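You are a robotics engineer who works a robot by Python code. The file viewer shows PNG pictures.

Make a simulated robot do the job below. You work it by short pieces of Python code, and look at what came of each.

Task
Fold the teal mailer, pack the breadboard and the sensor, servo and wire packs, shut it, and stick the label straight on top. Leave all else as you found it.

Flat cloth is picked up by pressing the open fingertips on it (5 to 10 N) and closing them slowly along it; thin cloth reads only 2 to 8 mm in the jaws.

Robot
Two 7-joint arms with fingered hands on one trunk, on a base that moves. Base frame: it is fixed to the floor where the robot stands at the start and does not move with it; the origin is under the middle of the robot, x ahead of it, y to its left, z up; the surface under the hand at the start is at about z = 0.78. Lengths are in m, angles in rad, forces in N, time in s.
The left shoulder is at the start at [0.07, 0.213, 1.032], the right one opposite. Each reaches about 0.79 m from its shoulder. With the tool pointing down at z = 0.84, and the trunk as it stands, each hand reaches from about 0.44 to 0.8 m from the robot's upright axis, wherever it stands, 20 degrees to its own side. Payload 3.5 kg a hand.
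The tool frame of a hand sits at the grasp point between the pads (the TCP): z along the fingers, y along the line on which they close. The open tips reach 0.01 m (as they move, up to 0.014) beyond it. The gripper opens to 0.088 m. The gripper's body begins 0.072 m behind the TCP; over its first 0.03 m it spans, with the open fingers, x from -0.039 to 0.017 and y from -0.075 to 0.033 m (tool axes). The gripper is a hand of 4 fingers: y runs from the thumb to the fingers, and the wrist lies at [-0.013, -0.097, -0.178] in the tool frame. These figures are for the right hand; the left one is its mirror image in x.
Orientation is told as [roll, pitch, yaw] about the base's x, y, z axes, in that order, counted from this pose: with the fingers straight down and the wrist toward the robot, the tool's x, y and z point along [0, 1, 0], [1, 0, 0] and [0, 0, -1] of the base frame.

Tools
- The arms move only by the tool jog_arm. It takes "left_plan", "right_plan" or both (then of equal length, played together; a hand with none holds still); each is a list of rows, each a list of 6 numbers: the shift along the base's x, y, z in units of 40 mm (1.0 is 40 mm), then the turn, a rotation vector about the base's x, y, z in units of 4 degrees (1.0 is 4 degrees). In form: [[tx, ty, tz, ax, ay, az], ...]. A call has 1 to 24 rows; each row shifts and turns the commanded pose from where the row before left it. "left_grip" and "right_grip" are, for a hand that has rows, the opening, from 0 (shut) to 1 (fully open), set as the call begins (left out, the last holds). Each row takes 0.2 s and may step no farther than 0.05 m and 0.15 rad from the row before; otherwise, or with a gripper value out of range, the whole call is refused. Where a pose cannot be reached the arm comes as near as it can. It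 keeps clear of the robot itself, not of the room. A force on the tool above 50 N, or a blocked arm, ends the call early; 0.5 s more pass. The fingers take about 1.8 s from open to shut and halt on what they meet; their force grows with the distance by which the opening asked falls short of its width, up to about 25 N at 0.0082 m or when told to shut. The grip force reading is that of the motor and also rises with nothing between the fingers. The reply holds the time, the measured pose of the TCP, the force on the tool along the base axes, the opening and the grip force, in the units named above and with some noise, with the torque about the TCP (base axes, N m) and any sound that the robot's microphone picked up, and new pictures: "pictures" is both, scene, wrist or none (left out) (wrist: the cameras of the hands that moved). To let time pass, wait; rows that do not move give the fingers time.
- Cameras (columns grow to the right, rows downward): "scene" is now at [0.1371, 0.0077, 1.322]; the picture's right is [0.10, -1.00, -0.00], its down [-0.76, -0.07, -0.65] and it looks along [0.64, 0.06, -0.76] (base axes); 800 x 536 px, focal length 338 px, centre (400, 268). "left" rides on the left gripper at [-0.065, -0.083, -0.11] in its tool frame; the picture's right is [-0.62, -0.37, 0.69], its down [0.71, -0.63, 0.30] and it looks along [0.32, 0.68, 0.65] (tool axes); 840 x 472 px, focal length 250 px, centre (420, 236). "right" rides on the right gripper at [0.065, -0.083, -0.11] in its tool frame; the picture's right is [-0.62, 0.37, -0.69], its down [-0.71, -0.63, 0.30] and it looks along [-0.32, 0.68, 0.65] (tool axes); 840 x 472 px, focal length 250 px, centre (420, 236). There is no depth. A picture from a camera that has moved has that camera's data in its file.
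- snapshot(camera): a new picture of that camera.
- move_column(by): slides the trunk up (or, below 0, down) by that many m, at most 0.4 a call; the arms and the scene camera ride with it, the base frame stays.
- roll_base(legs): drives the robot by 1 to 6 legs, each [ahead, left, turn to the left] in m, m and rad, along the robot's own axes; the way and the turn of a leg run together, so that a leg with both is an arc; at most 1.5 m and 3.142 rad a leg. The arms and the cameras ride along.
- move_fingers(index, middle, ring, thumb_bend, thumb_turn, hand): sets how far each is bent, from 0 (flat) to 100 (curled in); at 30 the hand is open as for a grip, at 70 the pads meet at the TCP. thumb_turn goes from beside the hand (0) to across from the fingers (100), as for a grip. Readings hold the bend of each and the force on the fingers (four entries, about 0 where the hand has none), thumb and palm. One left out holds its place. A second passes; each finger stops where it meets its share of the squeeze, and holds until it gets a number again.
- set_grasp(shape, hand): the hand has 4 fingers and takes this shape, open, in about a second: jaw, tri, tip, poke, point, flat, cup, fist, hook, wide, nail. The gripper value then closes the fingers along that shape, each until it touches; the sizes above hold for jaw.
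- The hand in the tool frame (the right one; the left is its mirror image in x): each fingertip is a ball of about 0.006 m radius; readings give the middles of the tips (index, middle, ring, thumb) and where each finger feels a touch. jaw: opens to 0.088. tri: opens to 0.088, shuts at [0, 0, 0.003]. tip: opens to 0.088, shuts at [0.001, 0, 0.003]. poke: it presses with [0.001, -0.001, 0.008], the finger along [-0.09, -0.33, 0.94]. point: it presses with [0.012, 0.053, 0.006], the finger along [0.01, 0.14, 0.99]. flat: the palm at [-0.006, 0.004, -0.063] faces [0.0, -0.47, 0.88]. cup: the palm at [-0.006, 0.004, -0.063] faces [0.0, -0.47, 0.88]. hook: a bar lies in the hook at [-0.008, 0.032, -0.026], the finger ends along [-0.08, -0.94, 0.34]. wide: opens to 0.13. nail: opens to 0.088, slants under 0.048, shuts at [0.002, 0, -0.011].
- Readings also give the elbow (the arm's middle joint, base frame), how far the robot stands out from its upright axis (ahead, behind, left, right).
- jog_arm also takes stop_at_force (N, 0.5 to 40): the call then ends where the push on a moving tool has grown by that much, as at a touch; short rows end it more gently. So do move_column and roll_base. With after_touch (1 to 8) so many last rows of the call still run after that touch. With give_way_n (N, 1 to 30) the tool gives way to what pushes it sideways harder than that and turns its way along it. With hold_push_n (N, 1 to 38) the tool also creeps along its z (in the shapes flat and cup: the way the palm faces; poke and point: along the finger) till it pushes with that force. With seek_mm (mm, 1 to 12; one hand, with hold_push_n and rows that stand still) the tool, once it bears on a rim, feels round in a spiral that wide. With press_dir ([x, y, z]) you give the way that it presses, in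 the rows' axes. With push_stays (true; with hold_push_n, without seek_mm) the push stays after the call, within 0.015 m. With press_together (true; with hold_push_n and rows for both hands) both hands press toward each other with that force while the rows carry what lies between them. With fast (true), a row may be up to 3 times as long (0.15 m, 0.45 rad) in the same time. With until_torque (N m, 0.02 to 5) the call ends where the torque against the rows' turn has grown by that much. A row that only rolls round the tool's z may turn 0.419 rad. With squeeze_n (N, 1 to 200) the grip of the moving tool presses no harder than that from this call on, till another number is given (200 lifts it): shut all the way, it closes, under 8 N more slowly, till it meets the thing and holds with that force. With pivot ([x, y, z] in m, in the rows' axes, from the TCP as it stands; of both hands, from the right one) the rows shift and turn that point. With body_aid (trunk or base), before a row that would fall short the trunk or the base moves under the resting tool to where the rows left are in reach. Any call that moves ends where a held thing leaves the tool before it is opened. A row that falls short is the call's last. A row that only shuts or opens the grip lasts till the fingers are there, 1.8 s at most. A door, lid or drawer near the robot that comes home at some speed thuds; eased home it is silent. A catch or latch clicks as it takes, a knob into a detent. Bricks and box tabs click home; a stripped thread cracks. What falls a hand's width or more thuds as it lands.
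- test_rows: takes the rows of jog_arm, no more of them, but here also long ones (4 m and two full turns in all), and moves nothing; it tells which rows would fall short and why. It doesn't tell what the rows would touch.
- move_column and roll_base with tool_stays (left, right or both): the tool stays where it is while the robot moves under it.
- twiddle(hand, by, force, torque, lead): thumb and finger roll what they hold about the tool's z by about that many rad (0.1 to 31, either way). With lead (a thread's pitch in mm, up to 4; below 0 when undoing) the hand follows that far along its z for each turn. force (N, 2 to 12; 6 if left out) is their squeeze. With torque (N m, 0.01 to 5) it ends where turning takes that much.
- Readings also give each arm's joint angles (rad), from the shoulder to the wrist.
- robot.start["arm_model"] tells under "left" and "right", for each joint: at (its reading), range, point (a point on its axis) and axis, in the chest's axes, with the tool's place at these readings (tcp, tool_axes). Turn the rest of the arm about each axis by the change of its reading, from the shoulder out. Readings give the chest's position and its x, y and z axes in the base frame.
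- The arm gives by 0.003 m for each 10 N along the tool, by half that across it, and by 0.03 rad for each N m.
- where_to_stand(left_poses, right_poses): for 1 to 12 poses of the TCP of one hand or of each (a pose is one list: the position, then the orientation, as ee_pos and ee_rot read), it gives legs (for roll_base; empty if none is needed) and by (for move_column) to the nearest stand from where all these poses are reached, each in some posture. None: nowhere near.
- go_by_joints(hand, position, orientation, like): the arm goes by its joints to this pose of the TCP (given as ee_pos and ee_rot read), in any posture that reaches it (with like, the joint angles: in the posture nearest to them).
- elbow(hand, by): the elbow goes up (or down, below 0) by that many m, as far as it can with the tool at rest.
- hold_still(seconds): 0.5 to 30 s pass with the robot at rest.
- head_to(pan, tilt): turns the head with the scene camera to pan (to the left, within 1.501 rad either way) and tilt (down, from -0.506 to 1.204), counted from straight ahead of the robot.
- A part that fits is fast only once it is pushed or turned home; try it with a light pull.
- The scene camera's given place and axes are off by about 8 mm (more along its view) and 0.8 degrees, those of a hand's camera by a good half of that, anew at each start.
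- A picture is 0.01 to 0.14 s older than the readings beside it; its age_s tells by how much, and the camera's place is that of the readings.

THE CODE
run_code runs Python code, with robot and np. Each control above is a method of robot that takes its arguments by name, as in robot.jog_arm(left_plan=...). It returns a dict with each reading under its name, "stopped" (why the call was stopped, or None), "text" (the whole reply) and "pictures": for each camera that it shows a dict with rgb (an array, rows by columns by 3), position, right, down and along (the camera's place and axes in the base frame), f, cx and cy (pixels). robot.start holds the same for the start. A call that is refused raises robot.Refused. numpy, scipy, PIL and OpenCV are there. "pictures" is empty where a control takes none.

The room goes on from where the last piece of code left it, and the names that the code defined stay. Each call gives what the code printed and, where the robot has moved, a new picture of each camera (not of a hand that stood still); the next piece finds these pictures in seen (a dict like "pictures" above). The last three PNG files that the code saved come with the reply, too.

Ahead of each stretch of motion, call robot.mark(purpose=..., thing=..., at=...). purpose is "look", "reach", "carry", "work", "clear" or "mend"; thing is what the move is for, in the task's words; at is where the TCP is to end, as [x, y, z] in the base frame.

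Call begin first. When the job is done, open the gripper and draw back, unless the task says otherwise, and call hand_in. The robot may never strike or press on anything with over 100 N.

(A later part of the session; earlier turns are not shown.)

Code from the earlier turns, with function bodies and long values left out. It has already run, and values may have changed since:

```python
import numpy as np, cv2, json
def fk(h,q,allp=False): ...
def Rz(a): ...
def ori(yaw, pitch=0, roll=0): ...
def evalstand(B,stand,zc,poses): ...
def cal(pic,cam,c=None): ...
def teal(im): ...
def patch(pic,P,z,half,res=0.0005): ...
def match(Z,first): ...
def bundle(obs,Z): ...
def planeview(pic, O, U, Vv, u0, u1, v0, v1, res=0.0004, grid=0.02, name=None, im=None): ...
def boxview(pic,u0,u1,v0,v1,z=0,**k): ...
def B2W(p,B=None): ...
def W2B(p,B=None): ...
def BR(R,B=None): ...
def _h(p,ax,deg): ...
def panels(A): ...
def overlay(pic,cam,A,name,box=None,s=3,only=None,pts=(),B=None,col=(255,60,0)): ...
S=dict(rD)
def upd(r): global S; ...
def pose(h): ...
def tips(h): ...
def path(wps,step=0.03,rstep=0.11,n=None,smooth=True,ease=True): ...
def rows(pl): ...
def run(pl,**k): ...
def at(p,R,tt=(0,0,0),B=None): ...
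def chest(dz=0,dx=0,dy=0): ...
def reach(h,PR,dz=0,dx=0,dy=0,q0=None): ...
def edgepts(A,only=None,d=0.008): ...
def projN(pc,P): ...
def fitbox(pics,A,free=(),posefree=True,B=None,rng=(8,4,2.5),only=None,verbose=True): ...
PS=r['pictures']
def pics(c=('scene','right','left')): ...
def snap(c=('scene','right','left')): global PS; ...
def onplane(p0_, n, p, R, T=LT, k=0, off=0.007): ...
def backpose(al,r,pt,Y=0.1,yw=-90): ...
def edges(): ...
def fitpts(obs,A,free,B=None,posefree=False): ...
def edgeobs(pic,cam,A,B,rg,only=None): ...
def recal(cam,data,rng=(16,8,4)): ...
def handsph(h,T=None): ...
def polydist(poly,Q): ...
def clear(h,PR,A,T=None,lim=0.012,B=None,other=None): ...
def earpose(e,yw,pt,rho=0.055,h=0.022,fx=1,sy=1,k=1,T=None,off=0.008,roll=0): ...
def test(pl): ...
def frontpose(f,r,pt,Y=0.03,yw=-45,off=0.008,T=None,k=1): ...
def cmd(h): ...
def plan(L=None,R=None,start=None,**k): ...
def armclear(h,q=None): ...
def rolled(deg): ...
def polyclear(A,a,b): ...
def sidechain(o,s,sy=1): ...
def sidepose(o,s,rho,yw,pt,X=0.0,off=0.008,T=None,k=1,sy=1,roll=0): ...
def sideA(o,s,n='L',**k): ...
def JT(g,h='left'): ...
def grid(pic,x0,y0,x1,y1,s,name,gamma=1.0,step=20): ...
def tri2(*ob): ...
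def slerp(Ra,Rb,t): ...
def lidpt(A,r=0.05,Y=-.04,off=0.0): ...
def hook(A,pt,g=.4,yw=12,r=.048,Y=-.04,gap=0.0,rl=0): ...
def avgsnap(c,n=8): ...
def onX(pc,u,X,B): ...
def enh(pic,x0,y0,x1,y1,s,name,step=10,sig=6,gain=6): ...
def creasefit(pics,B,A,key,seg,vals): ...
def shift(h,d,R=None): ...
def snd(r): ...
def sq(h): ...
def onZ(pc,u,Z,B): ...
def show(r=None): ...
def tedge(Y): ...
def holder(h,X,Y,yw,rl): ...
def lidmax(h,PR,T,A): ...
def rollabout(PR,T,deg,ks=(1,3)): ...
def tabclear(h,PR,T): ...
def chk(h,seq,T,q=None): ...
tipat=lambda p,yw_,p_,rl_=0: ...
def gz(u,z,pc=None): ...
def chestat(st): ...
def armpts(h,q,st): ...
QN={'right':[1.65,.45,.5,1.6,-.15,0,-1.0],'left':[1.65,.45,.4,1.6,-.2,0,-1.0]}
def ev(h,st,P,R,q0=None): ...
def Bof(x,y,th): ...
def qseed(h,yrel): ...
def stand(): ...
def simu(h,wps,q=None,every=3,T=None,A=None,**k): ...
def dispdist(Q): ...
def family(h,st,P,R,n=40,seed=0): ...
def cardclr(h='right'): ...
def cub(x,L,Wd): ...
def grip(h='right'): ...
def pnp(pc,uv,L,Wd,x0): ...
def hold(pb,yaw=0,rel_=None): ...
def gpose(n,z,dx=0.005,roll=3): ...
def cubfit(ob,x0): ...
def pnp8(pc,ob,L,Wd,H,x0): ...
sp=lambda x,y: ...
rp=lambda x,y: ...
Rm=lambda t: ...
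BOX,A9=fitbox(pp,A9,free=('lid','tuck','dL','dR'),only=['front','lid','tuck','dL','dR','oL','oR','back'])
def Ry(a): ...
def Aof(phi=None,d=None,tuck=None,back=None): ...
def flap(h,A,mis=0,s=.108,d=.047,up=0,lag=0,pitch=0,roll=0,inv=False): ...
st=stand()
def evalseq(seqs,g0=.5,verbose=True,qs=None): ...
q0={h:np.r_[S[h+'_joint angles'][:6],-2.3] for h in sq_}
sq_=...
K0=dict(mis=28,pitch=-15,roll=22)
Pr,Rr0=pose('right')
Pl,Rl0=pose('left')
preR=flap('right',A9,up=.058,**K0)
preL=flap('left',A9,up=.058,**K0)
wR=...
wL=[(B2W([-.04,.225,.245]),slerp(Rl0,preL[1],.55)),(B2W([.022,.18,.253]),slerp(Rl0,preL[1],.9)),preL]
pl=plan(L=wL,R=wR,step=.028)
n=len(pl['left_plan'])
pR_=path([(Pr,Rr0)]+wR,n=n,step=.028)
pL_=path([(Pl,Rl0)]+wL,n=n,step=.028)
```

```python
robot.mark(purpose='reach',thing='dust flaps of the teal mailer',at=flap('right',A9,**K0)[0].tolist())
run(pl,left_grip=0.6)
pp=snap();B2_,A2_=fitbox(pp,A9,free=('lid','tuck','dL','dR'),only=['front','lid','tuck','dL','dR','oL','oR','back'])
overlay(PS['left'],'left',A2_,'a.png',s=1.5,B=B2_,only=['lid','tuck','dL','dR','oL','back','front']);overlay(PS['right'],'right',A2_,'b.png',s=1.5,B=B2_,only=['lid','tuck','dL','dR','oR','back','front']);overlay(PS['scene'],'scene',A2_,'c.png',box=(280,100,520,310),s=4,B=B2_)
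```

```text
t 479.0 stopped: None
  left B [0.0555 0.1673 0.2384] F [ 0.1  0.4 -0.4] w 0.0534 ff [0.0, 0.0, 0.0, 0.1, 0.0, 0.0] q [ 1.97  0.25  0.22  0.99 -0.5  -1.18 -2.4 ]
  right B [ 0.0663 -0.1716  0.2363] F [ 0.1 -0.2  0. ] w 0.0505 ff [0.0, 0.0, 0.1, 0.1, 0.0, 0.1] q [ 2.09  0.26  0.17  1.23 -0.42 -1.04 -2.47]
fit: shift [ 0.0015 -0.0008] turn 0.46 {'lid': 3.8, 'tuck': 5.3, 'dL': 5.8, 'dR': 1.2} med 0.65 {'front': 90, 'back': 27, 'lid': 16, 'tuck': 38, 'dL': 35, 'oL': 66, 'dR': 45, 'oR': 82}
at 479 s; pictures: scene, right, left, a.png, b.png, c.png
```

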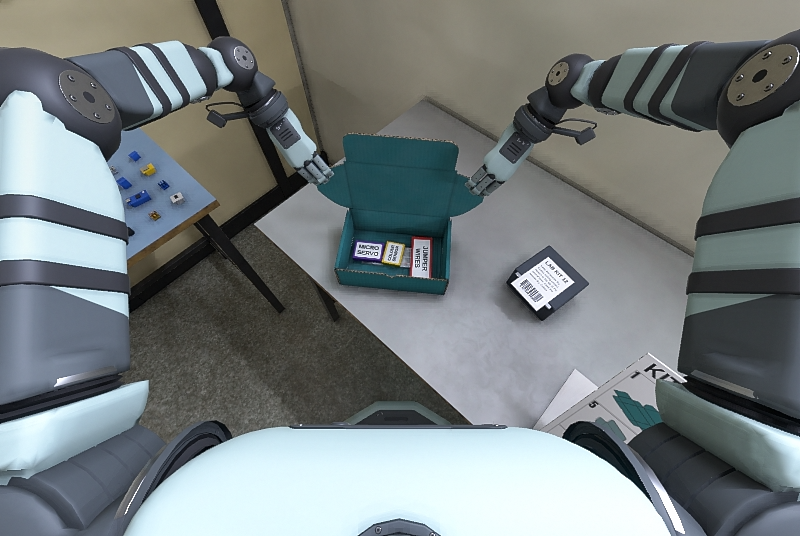

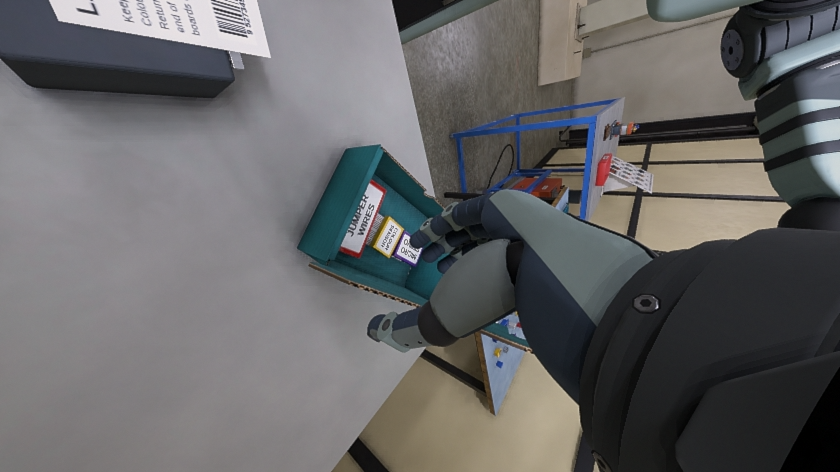

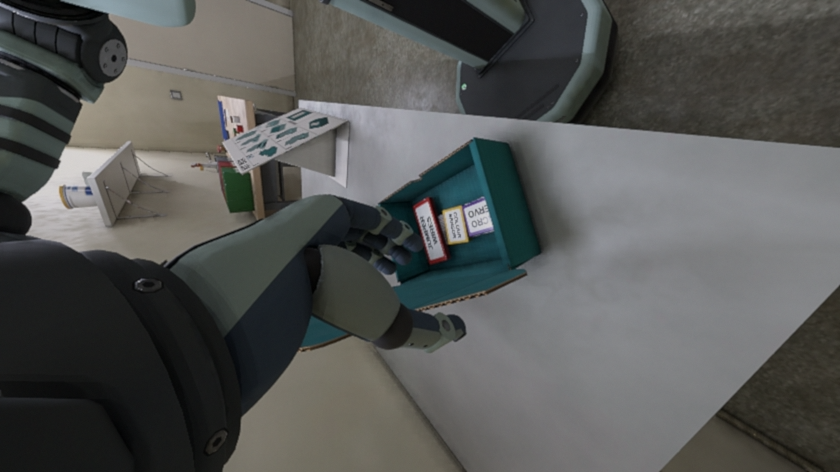

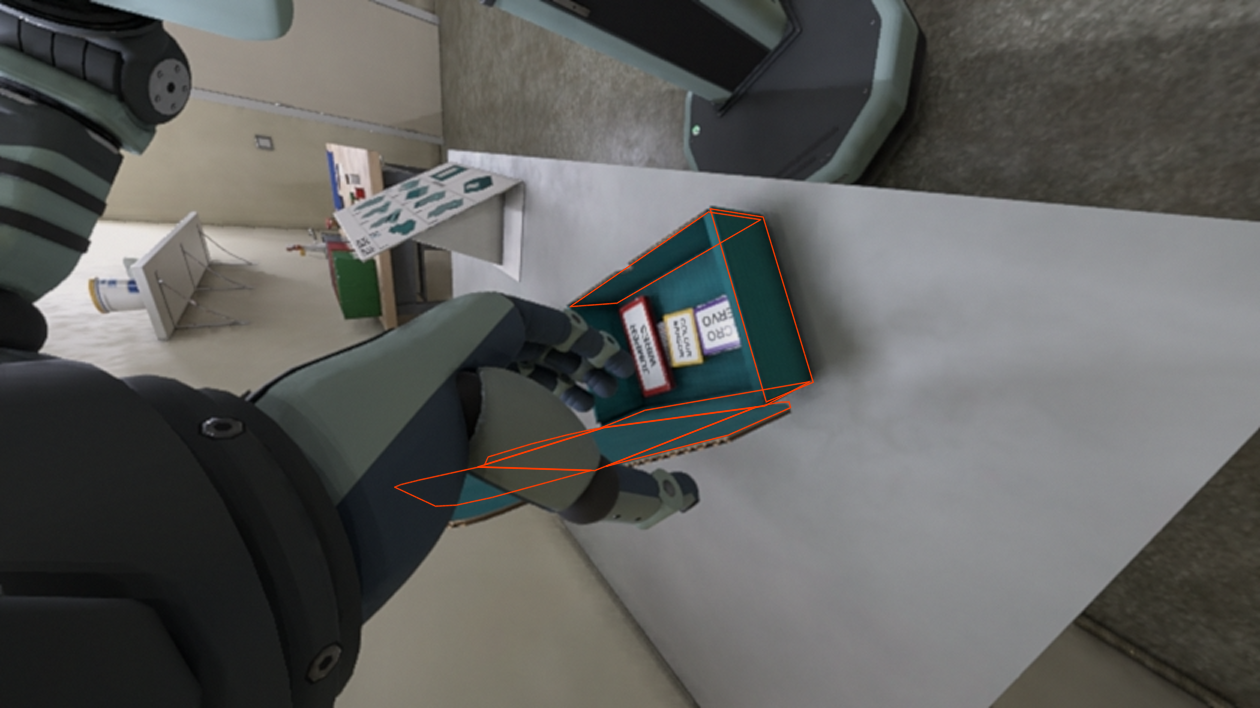

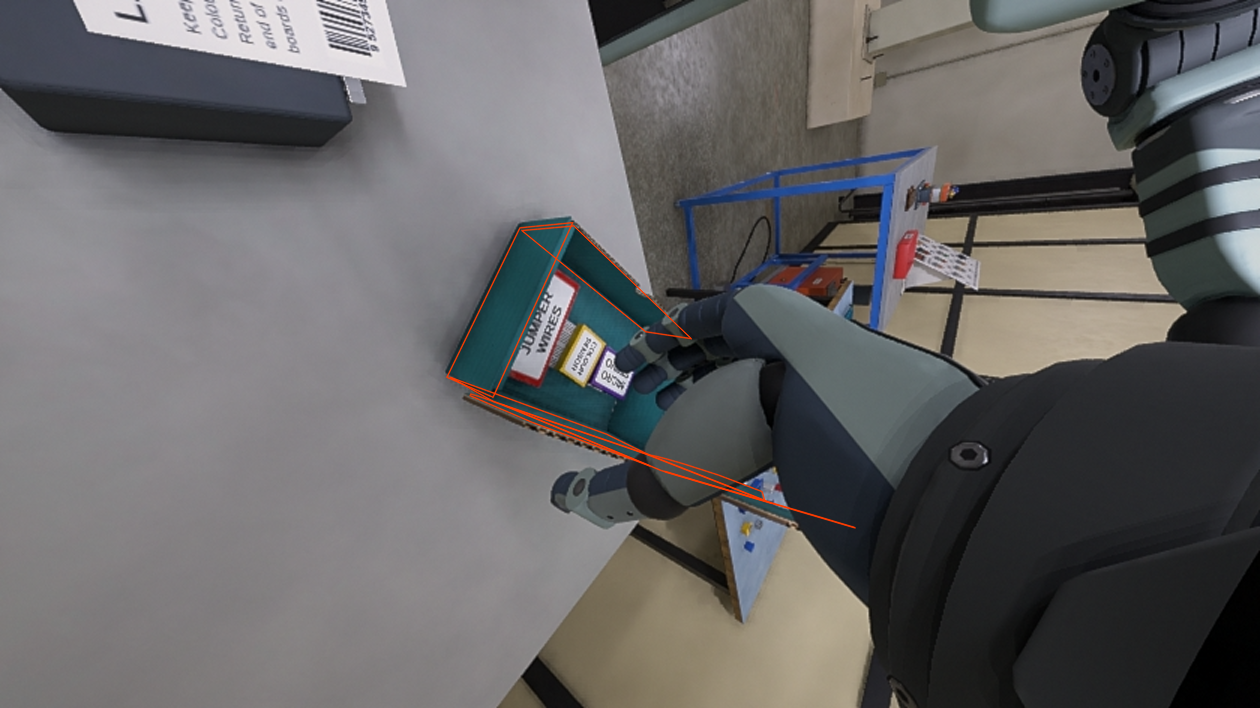

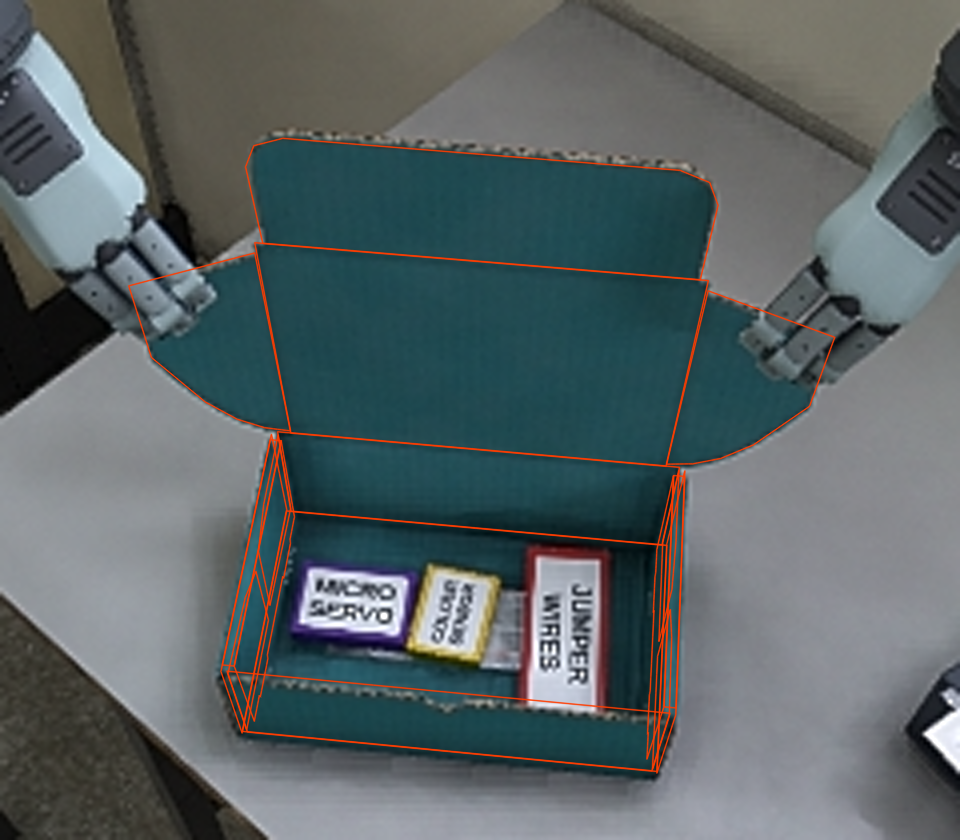

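```python
BOX={'o':(B2_['o']+BOX['o'])/2,'th':B2_['th']};A9=dict(A2_);A9.update(tuck=-1,dL=4,dR=0,lid=3.0)
gL=flap('left',A9,**K0);gR=flap('right',A9,**K0)
run(plan(L=[gL],R=[gR],step=.018),right_grip=0.6,left_grip=0.6)
if not S['stopped']:
    run({'left_plan':[[0]*6],'right_plan':[[0]*6]},left_grip=0,right_grip=0,squeeze_n=9);grip('left');grip('right')
    print(W2B(tips('left')).round(4),W2B(tips('right')).round(4))
```

```text
t 481.2 stopped: None
  left B [0.0786 0.1571 0.1859] F [-1.1 -0.   0.6] w 0.0534 ff [0.0, 0.0, 0.1, 0.0, 0.0, 0.1] q [ 1.72  0.2   0.32  0.68 -0.46 -1.27 -2.44]
  right B [ 0.0819 -0.1598  0.1883] F [0.2 0.3 0.5] w 0.0516 ff [0.0, 0.0, 0.0, 0.1, 0.0, 0.0] q [ 1.92  0.24  0.22  1.08 -0.41 -1.   -2.43]
t 483.3 stopped: None left_mean force: [-0.04, -0.17, 0.13] right_mean force: [-0.27, -0.16, 0.07]
  left B [0.0785 0.1574 0.186 ] F [-0.2  0.1 -0.7] w 0.0036 ff [2.0, 1.4, 0.3, 0.0, 3.4, 0.0] q [ 1.72  0.2   0.32  0.68 -0.46 -1.27 -2.44]
  right B [ 0.0816 -0.1598  0.1886] F [-1.7 -1.1  1.5] w 0.0051 ff [0.2, 4.0, 0.1, 0.1, 3.3, 0.0] q [ 1.92  0.24  0.22  1.08 -0.41 -1.01 -2.43]
gf 9.4 [69.0, 67.0, 65.0, 65.0, 100.0] tips z [0.9625 0.9662 0.9741 0.9703] offs [[0.0016, -0.0043, 0.0008], [0.0031, -0.0039, 0.0052], None, [-0.0019, -0.0027, -0.0177]]
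gf 9.3 [70.0, 68.0, 64.0, 63.0, 100.0] tips z [0.9669 0.9696 0.9772 0.9738] offs [None, [-0.0033, -0.0021, 0.0056], None, [0.0028, -0.0023, -0.0155]]
[[0.0755 0.158  0.1797]
 [0.0774 0.1439 0.1834]
 [0.0806 0.1329 0.1913]
 [0.0884 0.1645 0.1875]] [[ 0.0804 -0.1632  0.1841]
 [ 0.0818 -0.1468  0.1868]
 [ 0.0814 -0.1338  0.1944]
 [ 0.0946 -0.1673  0.191 ]]
at 483 s; pictures: scene, right, left
```

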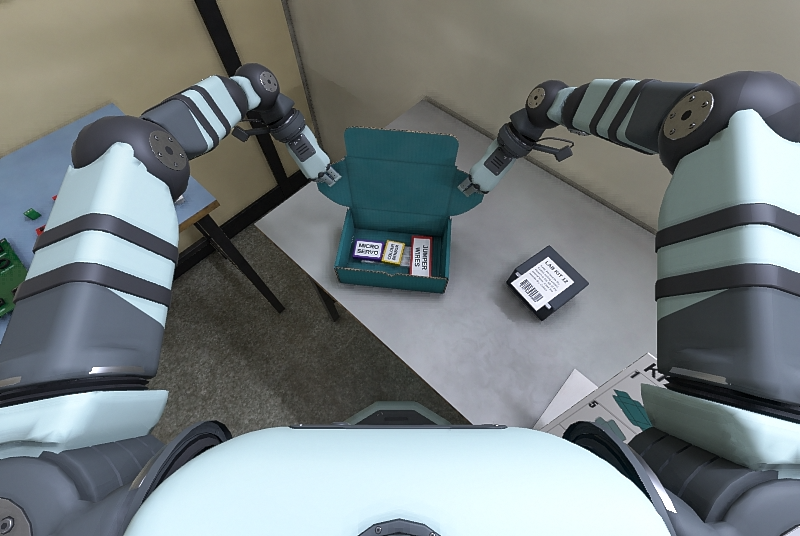

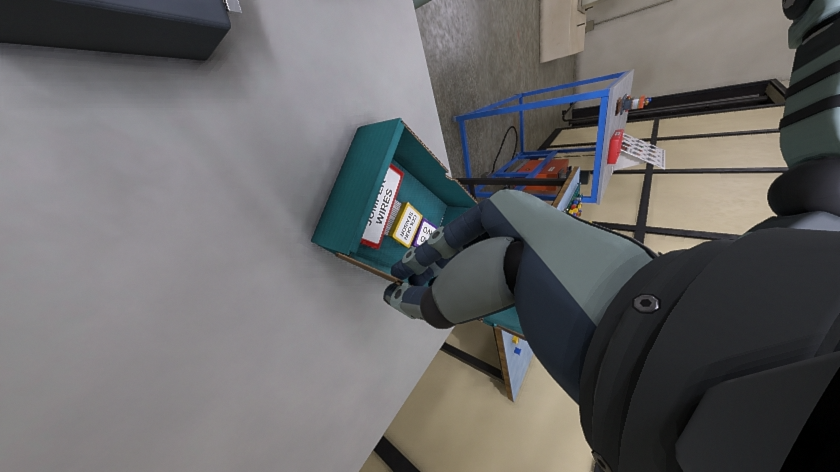

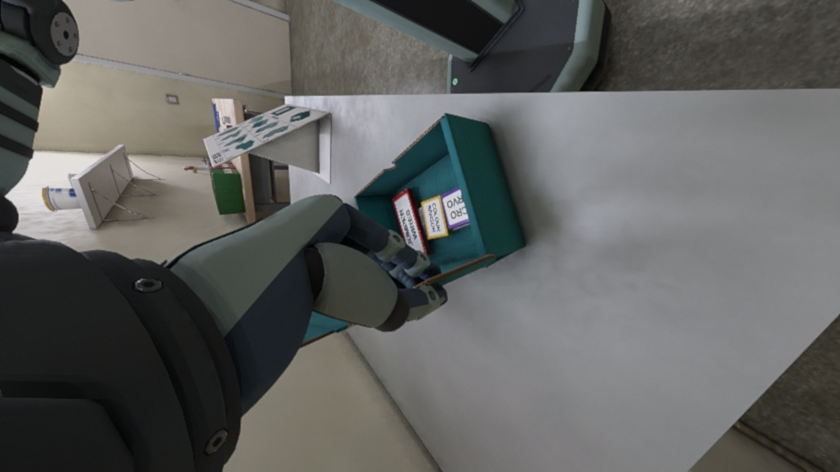

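```python
def kk(t): return dict(mis=28*(1-t)**2.2,pitch=-15*(1-t)**1.2,roll=22-5*t)
ts=np.linspace(0,1,9)[1:];As=[Aof(phi=90-3*t,d=2+95*t) for t in ts]
wL=[flap('left',A,**kk(t)) for t,A in zip(ts,As)];wR=[flap('right',A,**kk(t)) for t,A in zip(ts,As)]
pl=plan(L=wL,R=wR,n=16);robot.mark(purpose='work',thing='dust flaps of the teal mailer',at=wR[-1][0].tolist())
print([round(reach('left',p)[1][3],2) for p in wL])
if test(pl):
    run(pl);grip('left');grip('right');print(W2B(tips('left')).round(4),W2B(tips('right')).round(4))
```

```text
[np.float64(0.71), np.float64(0.84), np.float64(0.98), np.float64(1.1), np.float64(1.23), np.float64(1.35), np.float64(1.46), np.float64(1.57)]
16 rows: ok
t 487.4 stopped: None
  left B [0.0304 0.1084 0.1836] F [-1.   2.  -0.9] w 0.0034 ff [2.8, 1.7, 0.1, 0.0, 6.3, 0.0] q [ 2.04  0.39  0.42  1.58 -0.16 -0.3  -1.82]
  right B [ 0.0326 -0.1057  0.1832] F [-0.3 -1.7  2.7] w 0.0039 ff [3.5, 1.9, 0.0, 0.0, 7.2, 0.0] q [ 2.08  0.41  0.44  1.77 -0.07 -0.03 -1.68]
gf 9.2 [71.0, 71.0, 67.0, 67.0, 100.0] tips z [0.9624 0.9674 0.9751 0.9644] offs [[0.0016, -0.0031, 0.0004], [0.002, -0.0044, 0.0003], None, [-0.0008, 0.0059, 0.0]]
gf 9.4 [71.0, 71.0, 67.0, 65.0, 100.0] tips z [0.9628 0.9674 0.9744 0.9651] offs [[-0.0007, -0.0041, -0.0001], [-0.001, -0.0043, 0.0002], None, [-0.0002, 0.0035, -0.0007]]
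[[0.0264 0.1058 0.1796]
 [0.0396 0.1055 0.1846]
 [0.0531 0.1002 0.1923]
 [0.0293 0.1174 0.1816]] [[ 0.0296 -0.1033  0.18  ]
 [ 0.0419 -0.1039  0.1846]
 [ 0.0554 -0.0982  0.1916]
 [ 0.0319 -0.1148  0.1823]]
at 487 s; pictures: scene, right, left
```

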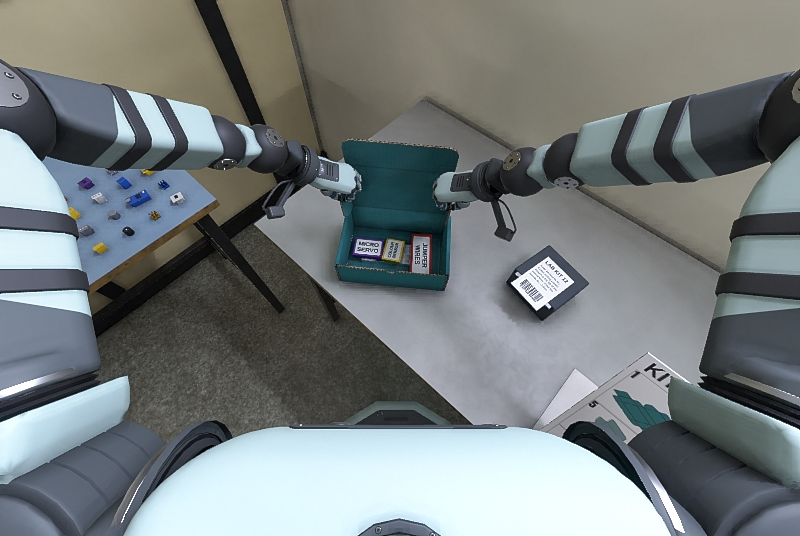

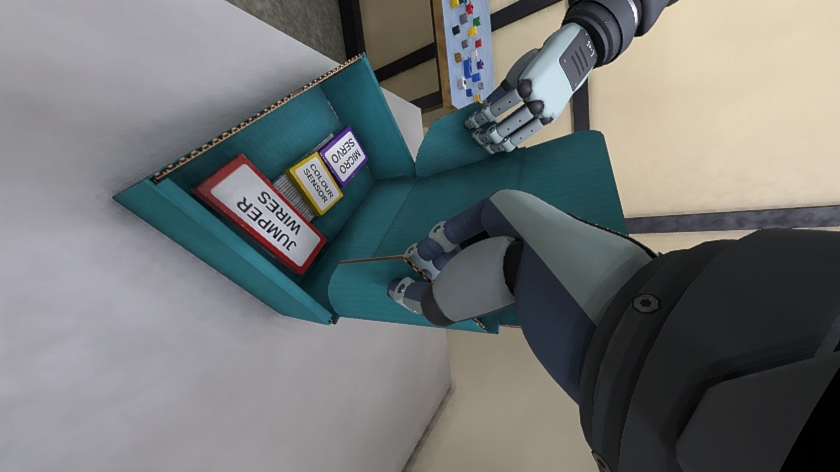

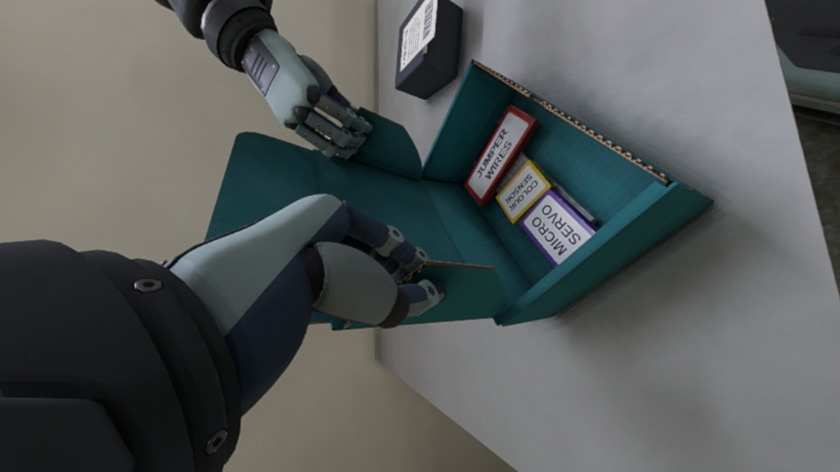

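```python
pp=snap();A=Aof(phi=86,d=93)
B2_,A2_=fitbox(pp,A,free=('back','lid','tuck','dL','dR'),only=['front','lid','tuck','dL','dR','oL','oR','back'],rng=(12,6,3))
overlay(PS['left'],'left',A2_,'a.png',box=(180,30,740,360),s=2.3,B=B2_,only=['lid','tuck','dL','dR','oL','oR','back','front']);overlay(PS['right'],'right',A2_,'b.png',box=(90,30,650,360),s=2.3,B=B2_,only=['lid','tuck','dL','dR','oR','oL','back','front']);overlay(PS['scene'],'scene',A2_,'c.png',box=(280,100,520,310),s=4,B=B2_)
```

```text
fit: shift [0.0075 0.0009] turn -0.59 {'back': 82.8, 'lid': 13.1, 'tuck': 9.5, 'dL': 91.9, 'dR': 92.4} med 0.79 {'front': 119, 'back': 24, 'tuck': 84, 'dL': 26, 'oL': 60, 'dR': 28, 'oR': 78, 'lid': 34}
at 487 s; pictures: a.png, b.png, c.png
```

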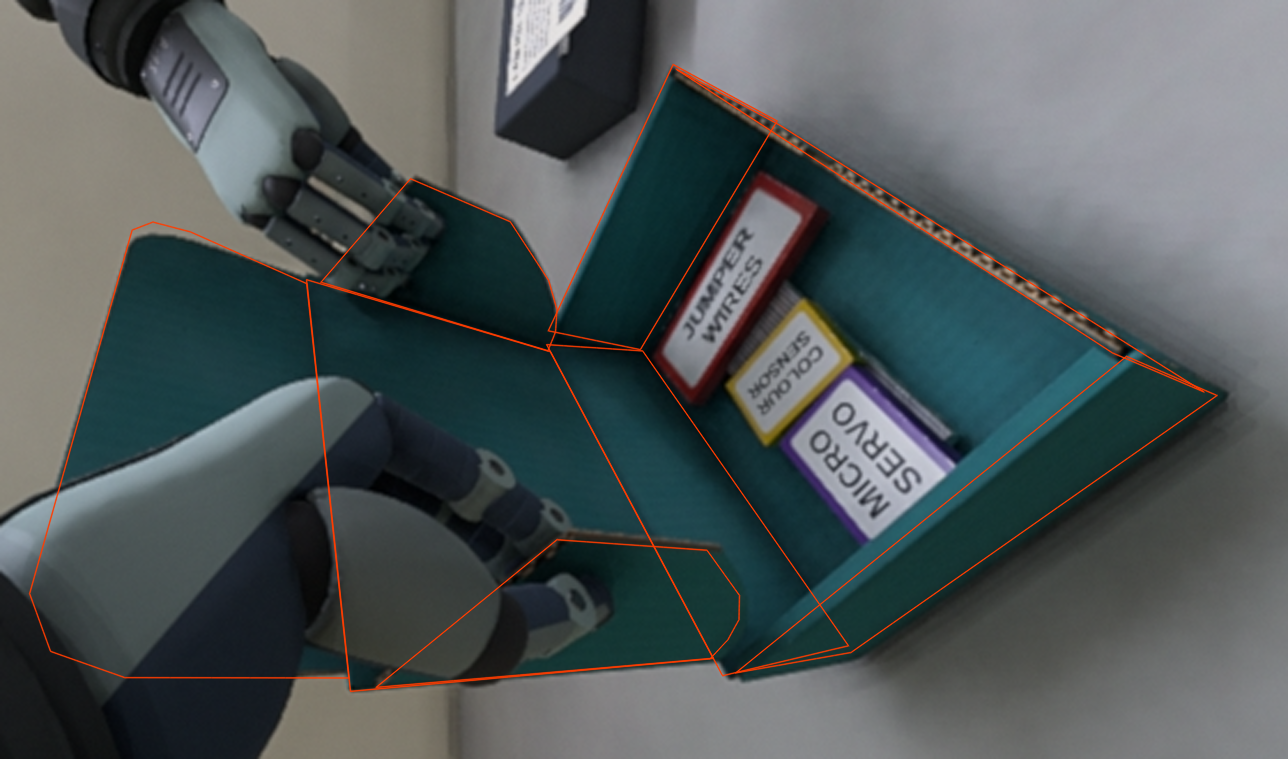

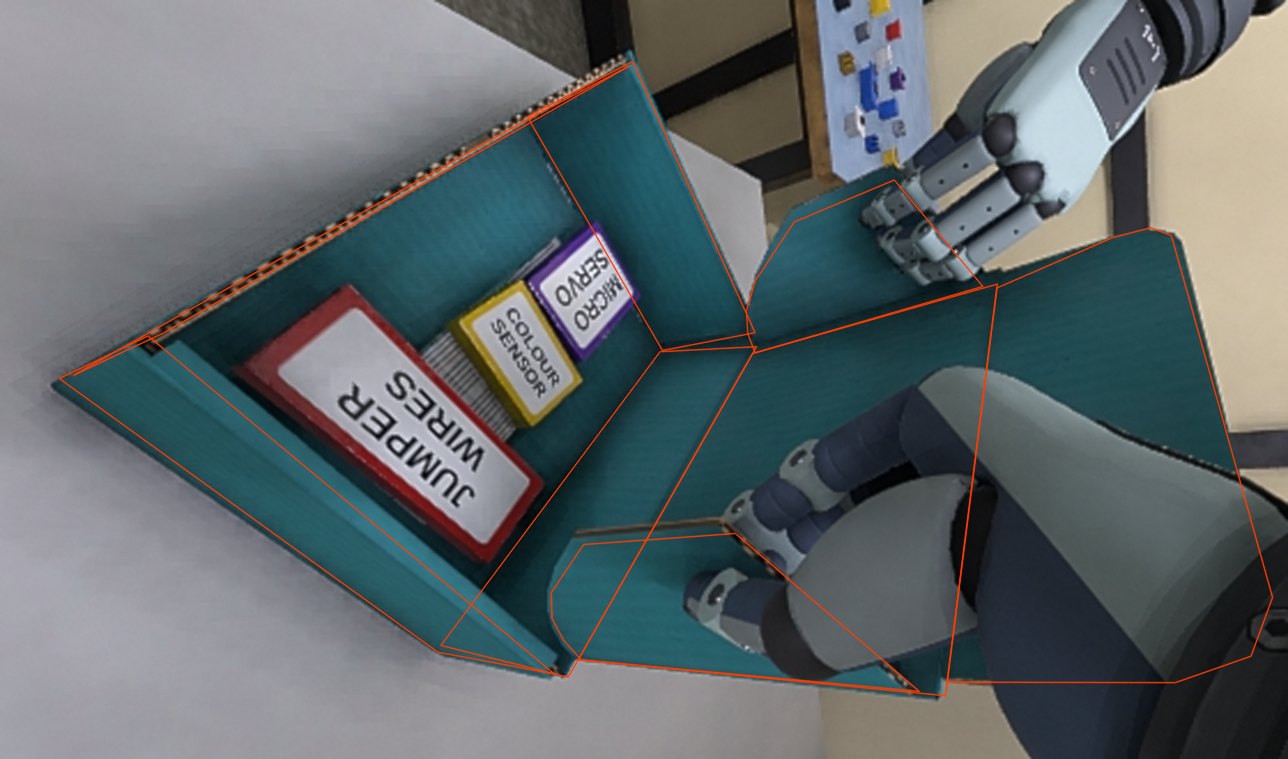

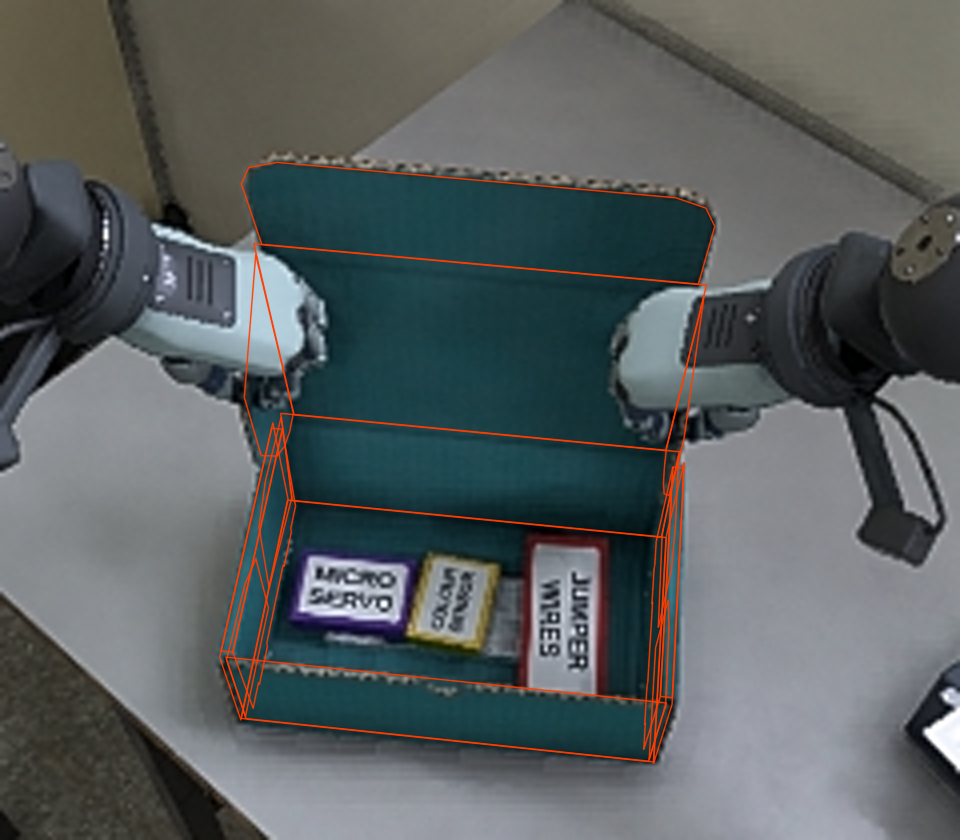

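```python
BOX=B2_;A9=dict(A2_)
Hh=np.array([.079+.078*np.cos(np.radians(A9['back'])),0,.078*np.sin(np.radians(A9['back']))]);phi0=180-A9['back']-A9['lid'];print(Hh,phi0)
def lower(h,PR0,a,din,dx,lag):
    sg=1 if h=='left' else -1;p=W2B(PR0[0]);Rb=Rz(BOX['th']).T@PR0[1]
    return at(Hh+Ry(-a)@(p-Hh)+[dx,-sg*din,0],Ry(-(a-lag))@Rb)
c0={h:cmd(h) for h in ['left','right']};aT=phi0-47
w={h:[lower(h,c0[h],aT*t,.002*min(1,t*5),-.007*t,8*t) for t in np.linspace(0,1,7)[1:]] for h in c0}
evalseq({h:[(p,Aof(phi=phi0-aT*t,d=95),S[h+'_fingertips']) for p,t in list(zip(w[h],np.linspace(0,1,7)[1:]))[1::2]] for h in w})
pl=plan(L=w['left'],R=w['right'],n=14);robot.mark(purpose='work',thing='lid of the teal mailer',at=w['right'][-1][0].tolist())
if test(pl):
    run(pl,stop_at_force=9);grip('left');grip('right');print(W2B(tips('left')).round(4),W2B(tips('right')).round(4))
```

```text
[0.0888 0.     0.0774] 84.13336726785222
0 l [-0.002  0.106  0.167] m0.74 card 0.54 body 0.20 armbox 0.06 [ 2.   0.5  0.4  1.8 -0.3 -0.  -2. ] tip0/dL:-3 tip1/dL:-1 tip3/dL:2 tip2/dL:5
0 r [ 0.003 -0.104  0.167] m0.59 card 0.20 body 0.20 armbox 0.05 [ 2.   0.4  0.4  1.9 -0.2  0.3 -1.9] tip0/dR:-1 tip3/dR:0 tip1/dR:0 tip2/dR:7
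   arm-arm 0.249
1 l [-0.021  0.106  0.146] m0.63 card 0.52 body 0.21 armbox 0.05 [ 1.9  0.5  0.3  1.9 -0.4  0.2 -2.3] tip0/dL:-3 tip1/dL:-1 tip3/dL:2 tip2/dL:5
1 r [-0.017 -0.104  0.147] m0.49 card 0.16 body 0.19 armbox 0.05 [ 1.9  0.5  0.4  2.  -0.4  0.6 -2.1] tip0/dR:-1 tip1/dR:0 tip3/dR:0 tip2/dR:7
   arm-arm 0.249
2 l [-0.036  0.106  0.122] m0.48 card 0.50 body 0.21 armbox 0.05 [ 1.8  0.5  0.2  1.9 -0.8  0.4 -2.5] tip0/dL:-3 tip1/dL:-1 tip3/dL:2 tip2/dL:5
2 r [-0.031 -0.104  0.123] m0.48 card 0.13 body 0.17 armbox 0.05 [ 1.7  0.4  0.3  2.  -0.8  0.8 -2.5] tip0/dR:-1 tip1/dR:0 tip3/dR:0 tip2/dR:7
   arm-arm 0.249
14 rows: ok
t 491.5 stopped: None
  left B [-0.0366  0.1055  0.1222] F [-0.3  2.1  1.9] w 0.0021 ff [4.1, 1.8, 0.1, 0.0, 7.7, 0.0] q [ 1.76  0.55  0.31  1.92 -0.67  0.37 -2.58]
  right B [-0.0353 -0.105   0.1242] F [-0.6 -1.3  0.4] w 0.0033 ff [3.5, 1.8, 0.1, 0.0, 6.9, 0.0] q [ 1.72  0.44  0.34  2.05 -0.74  0.77 -2.56]
gf 9.2 [71.0, 71.0, 67.0, 67.0, 100.0] tips z [0.8993 0.9102 0.9237 0.9029] offs [[0.0007, -0.0036, 0.0001], [0.0004, -0.0043, 0.0], None, [0.0, 0.0036, -0.0007]]
gf 9.3 [71.0, 71.0, 67.0, 65.0, 100.0] tips z [0.9027 0.912  0.9249 0.906 ] offs [[0.0006, -0.0045, 0.0015], [-0.0005, -0.0051, 0.0], None, [-0.0002, 0.0041, -0.0005]]
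[[-0.0379  0.1019  0.1165]
 [-0.0278  0.1033  0.1274]
 [-0.0209  0.0976  0.1409]
 [-0.0359  0.1131  0.1201]] [[-0.0364 -0.1027  0.1199]
 [-0.0273 -0.1028  0.1292]
 [-0.0194 -0.0972  0.1421]
 [-0.0355 -0.1141  0.1232]]
at 492 s; pictures: scene, right, left
```

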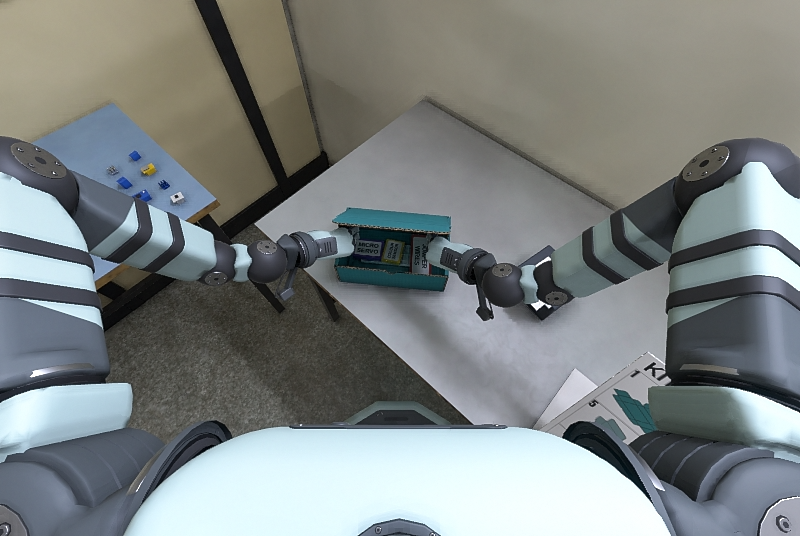

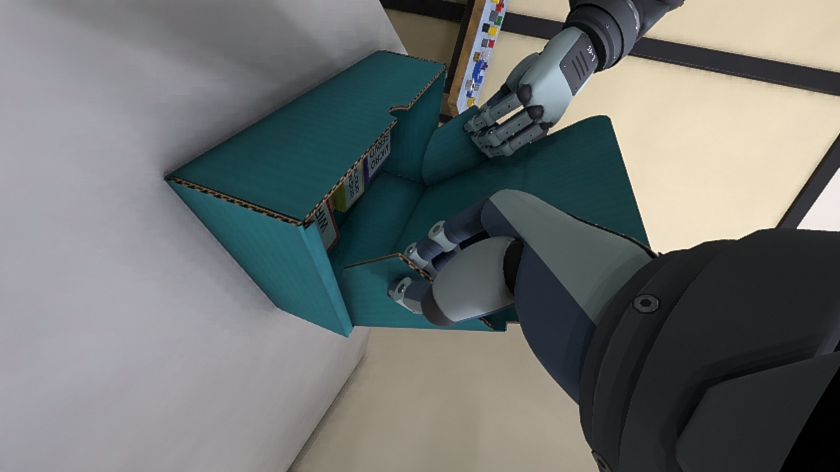

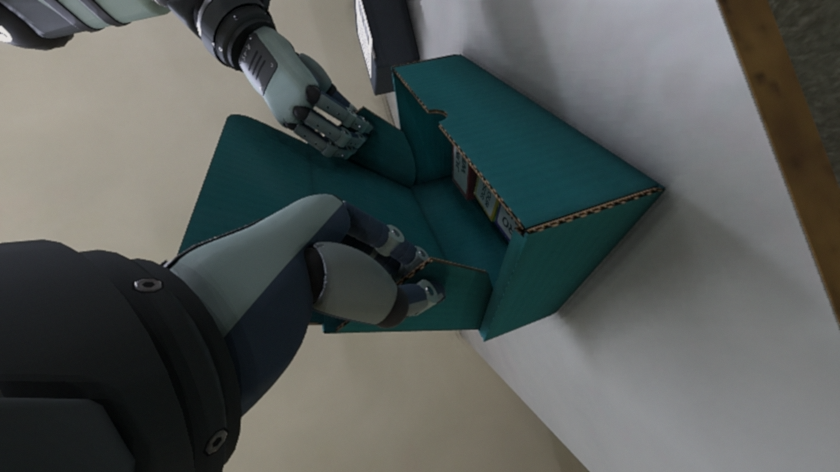

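```python
robot.mark(purpose='clear',thing='dust flaps of the teal mailer',at=B2W([-0.07,-0.16,0.16]).tolist())
run({'left_plan':[[0]*6],'right_plan':[[0]*6]},left_grip=0.3,right_grip=0.3)
pp=snap();A=Aof(phi=48,d=89,tuck=15,back=86)
B2_,A2_=fitbox(pp,A,free=('back','lid','tuck','dL','dR'),only=['front','lid','tuck','dL','dR','oL','oR','back'],rng=(12,6,3));print('phi',180-A2_['back']-A2_['lid'])
overlay(PS['left'],'left',A2_,'a.png',box=(160,30,720,360),s=2.3,B=B2_,only=['lid','tuck','dL','dR','oL','oR','back','front']);overlay(PS['right'],'right',A2_,'b.png',box=(140,30,700,360),s=2.3,B=B2_,only=['lid','tuck','dL','dR','oR','oL','back','front']);overlay(PS['scene'],'scene',A2_,'c.png',box=(280,160,520,320),s=4,B=B2_)
```

```text
t 493.8 stopped: None left_mean force: [-0.3, 0.07, 0.3] right_mean force: [0.16, -0.43, 0.54]
  left B [-0.035   0.1039  0.1222] F [ 0.2 -0.1 -0.1] w 0.0252 ff [0.0, 0.2, 0.0, 0.0, 0.0, 0.0] q [ 1.76  0.55  0.31  1.92 -0.67  0.37 -2.57]
  right B [-0.0337 -0.1034  0.124 ] F [-0.1 -0.1  1.3] w 0.0266 ff [0.0, 0.0, 0.0, 0.0, 0.1, 0.0] q [ 1.72  0.44  0.34  2.05 -0.74  0.76 -2.56]
fit: shift [-0.0041 -0.0024] turn 0.75 {'back': 77.7, 'lid': 48.9, 'tuck': 60.4, 'dL': 64.7, 'dR': 64.4} med 1.06 {'front': 134, 'back': 34, 'tuck': 23, 'dL': 26, 'oL': 37, 'dR': 25, 'oR': 82, 'lid': 29}
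phi 53.38499516030953
at 494 s; pictures: scene, right, left, a.png, b.png, c.png
```

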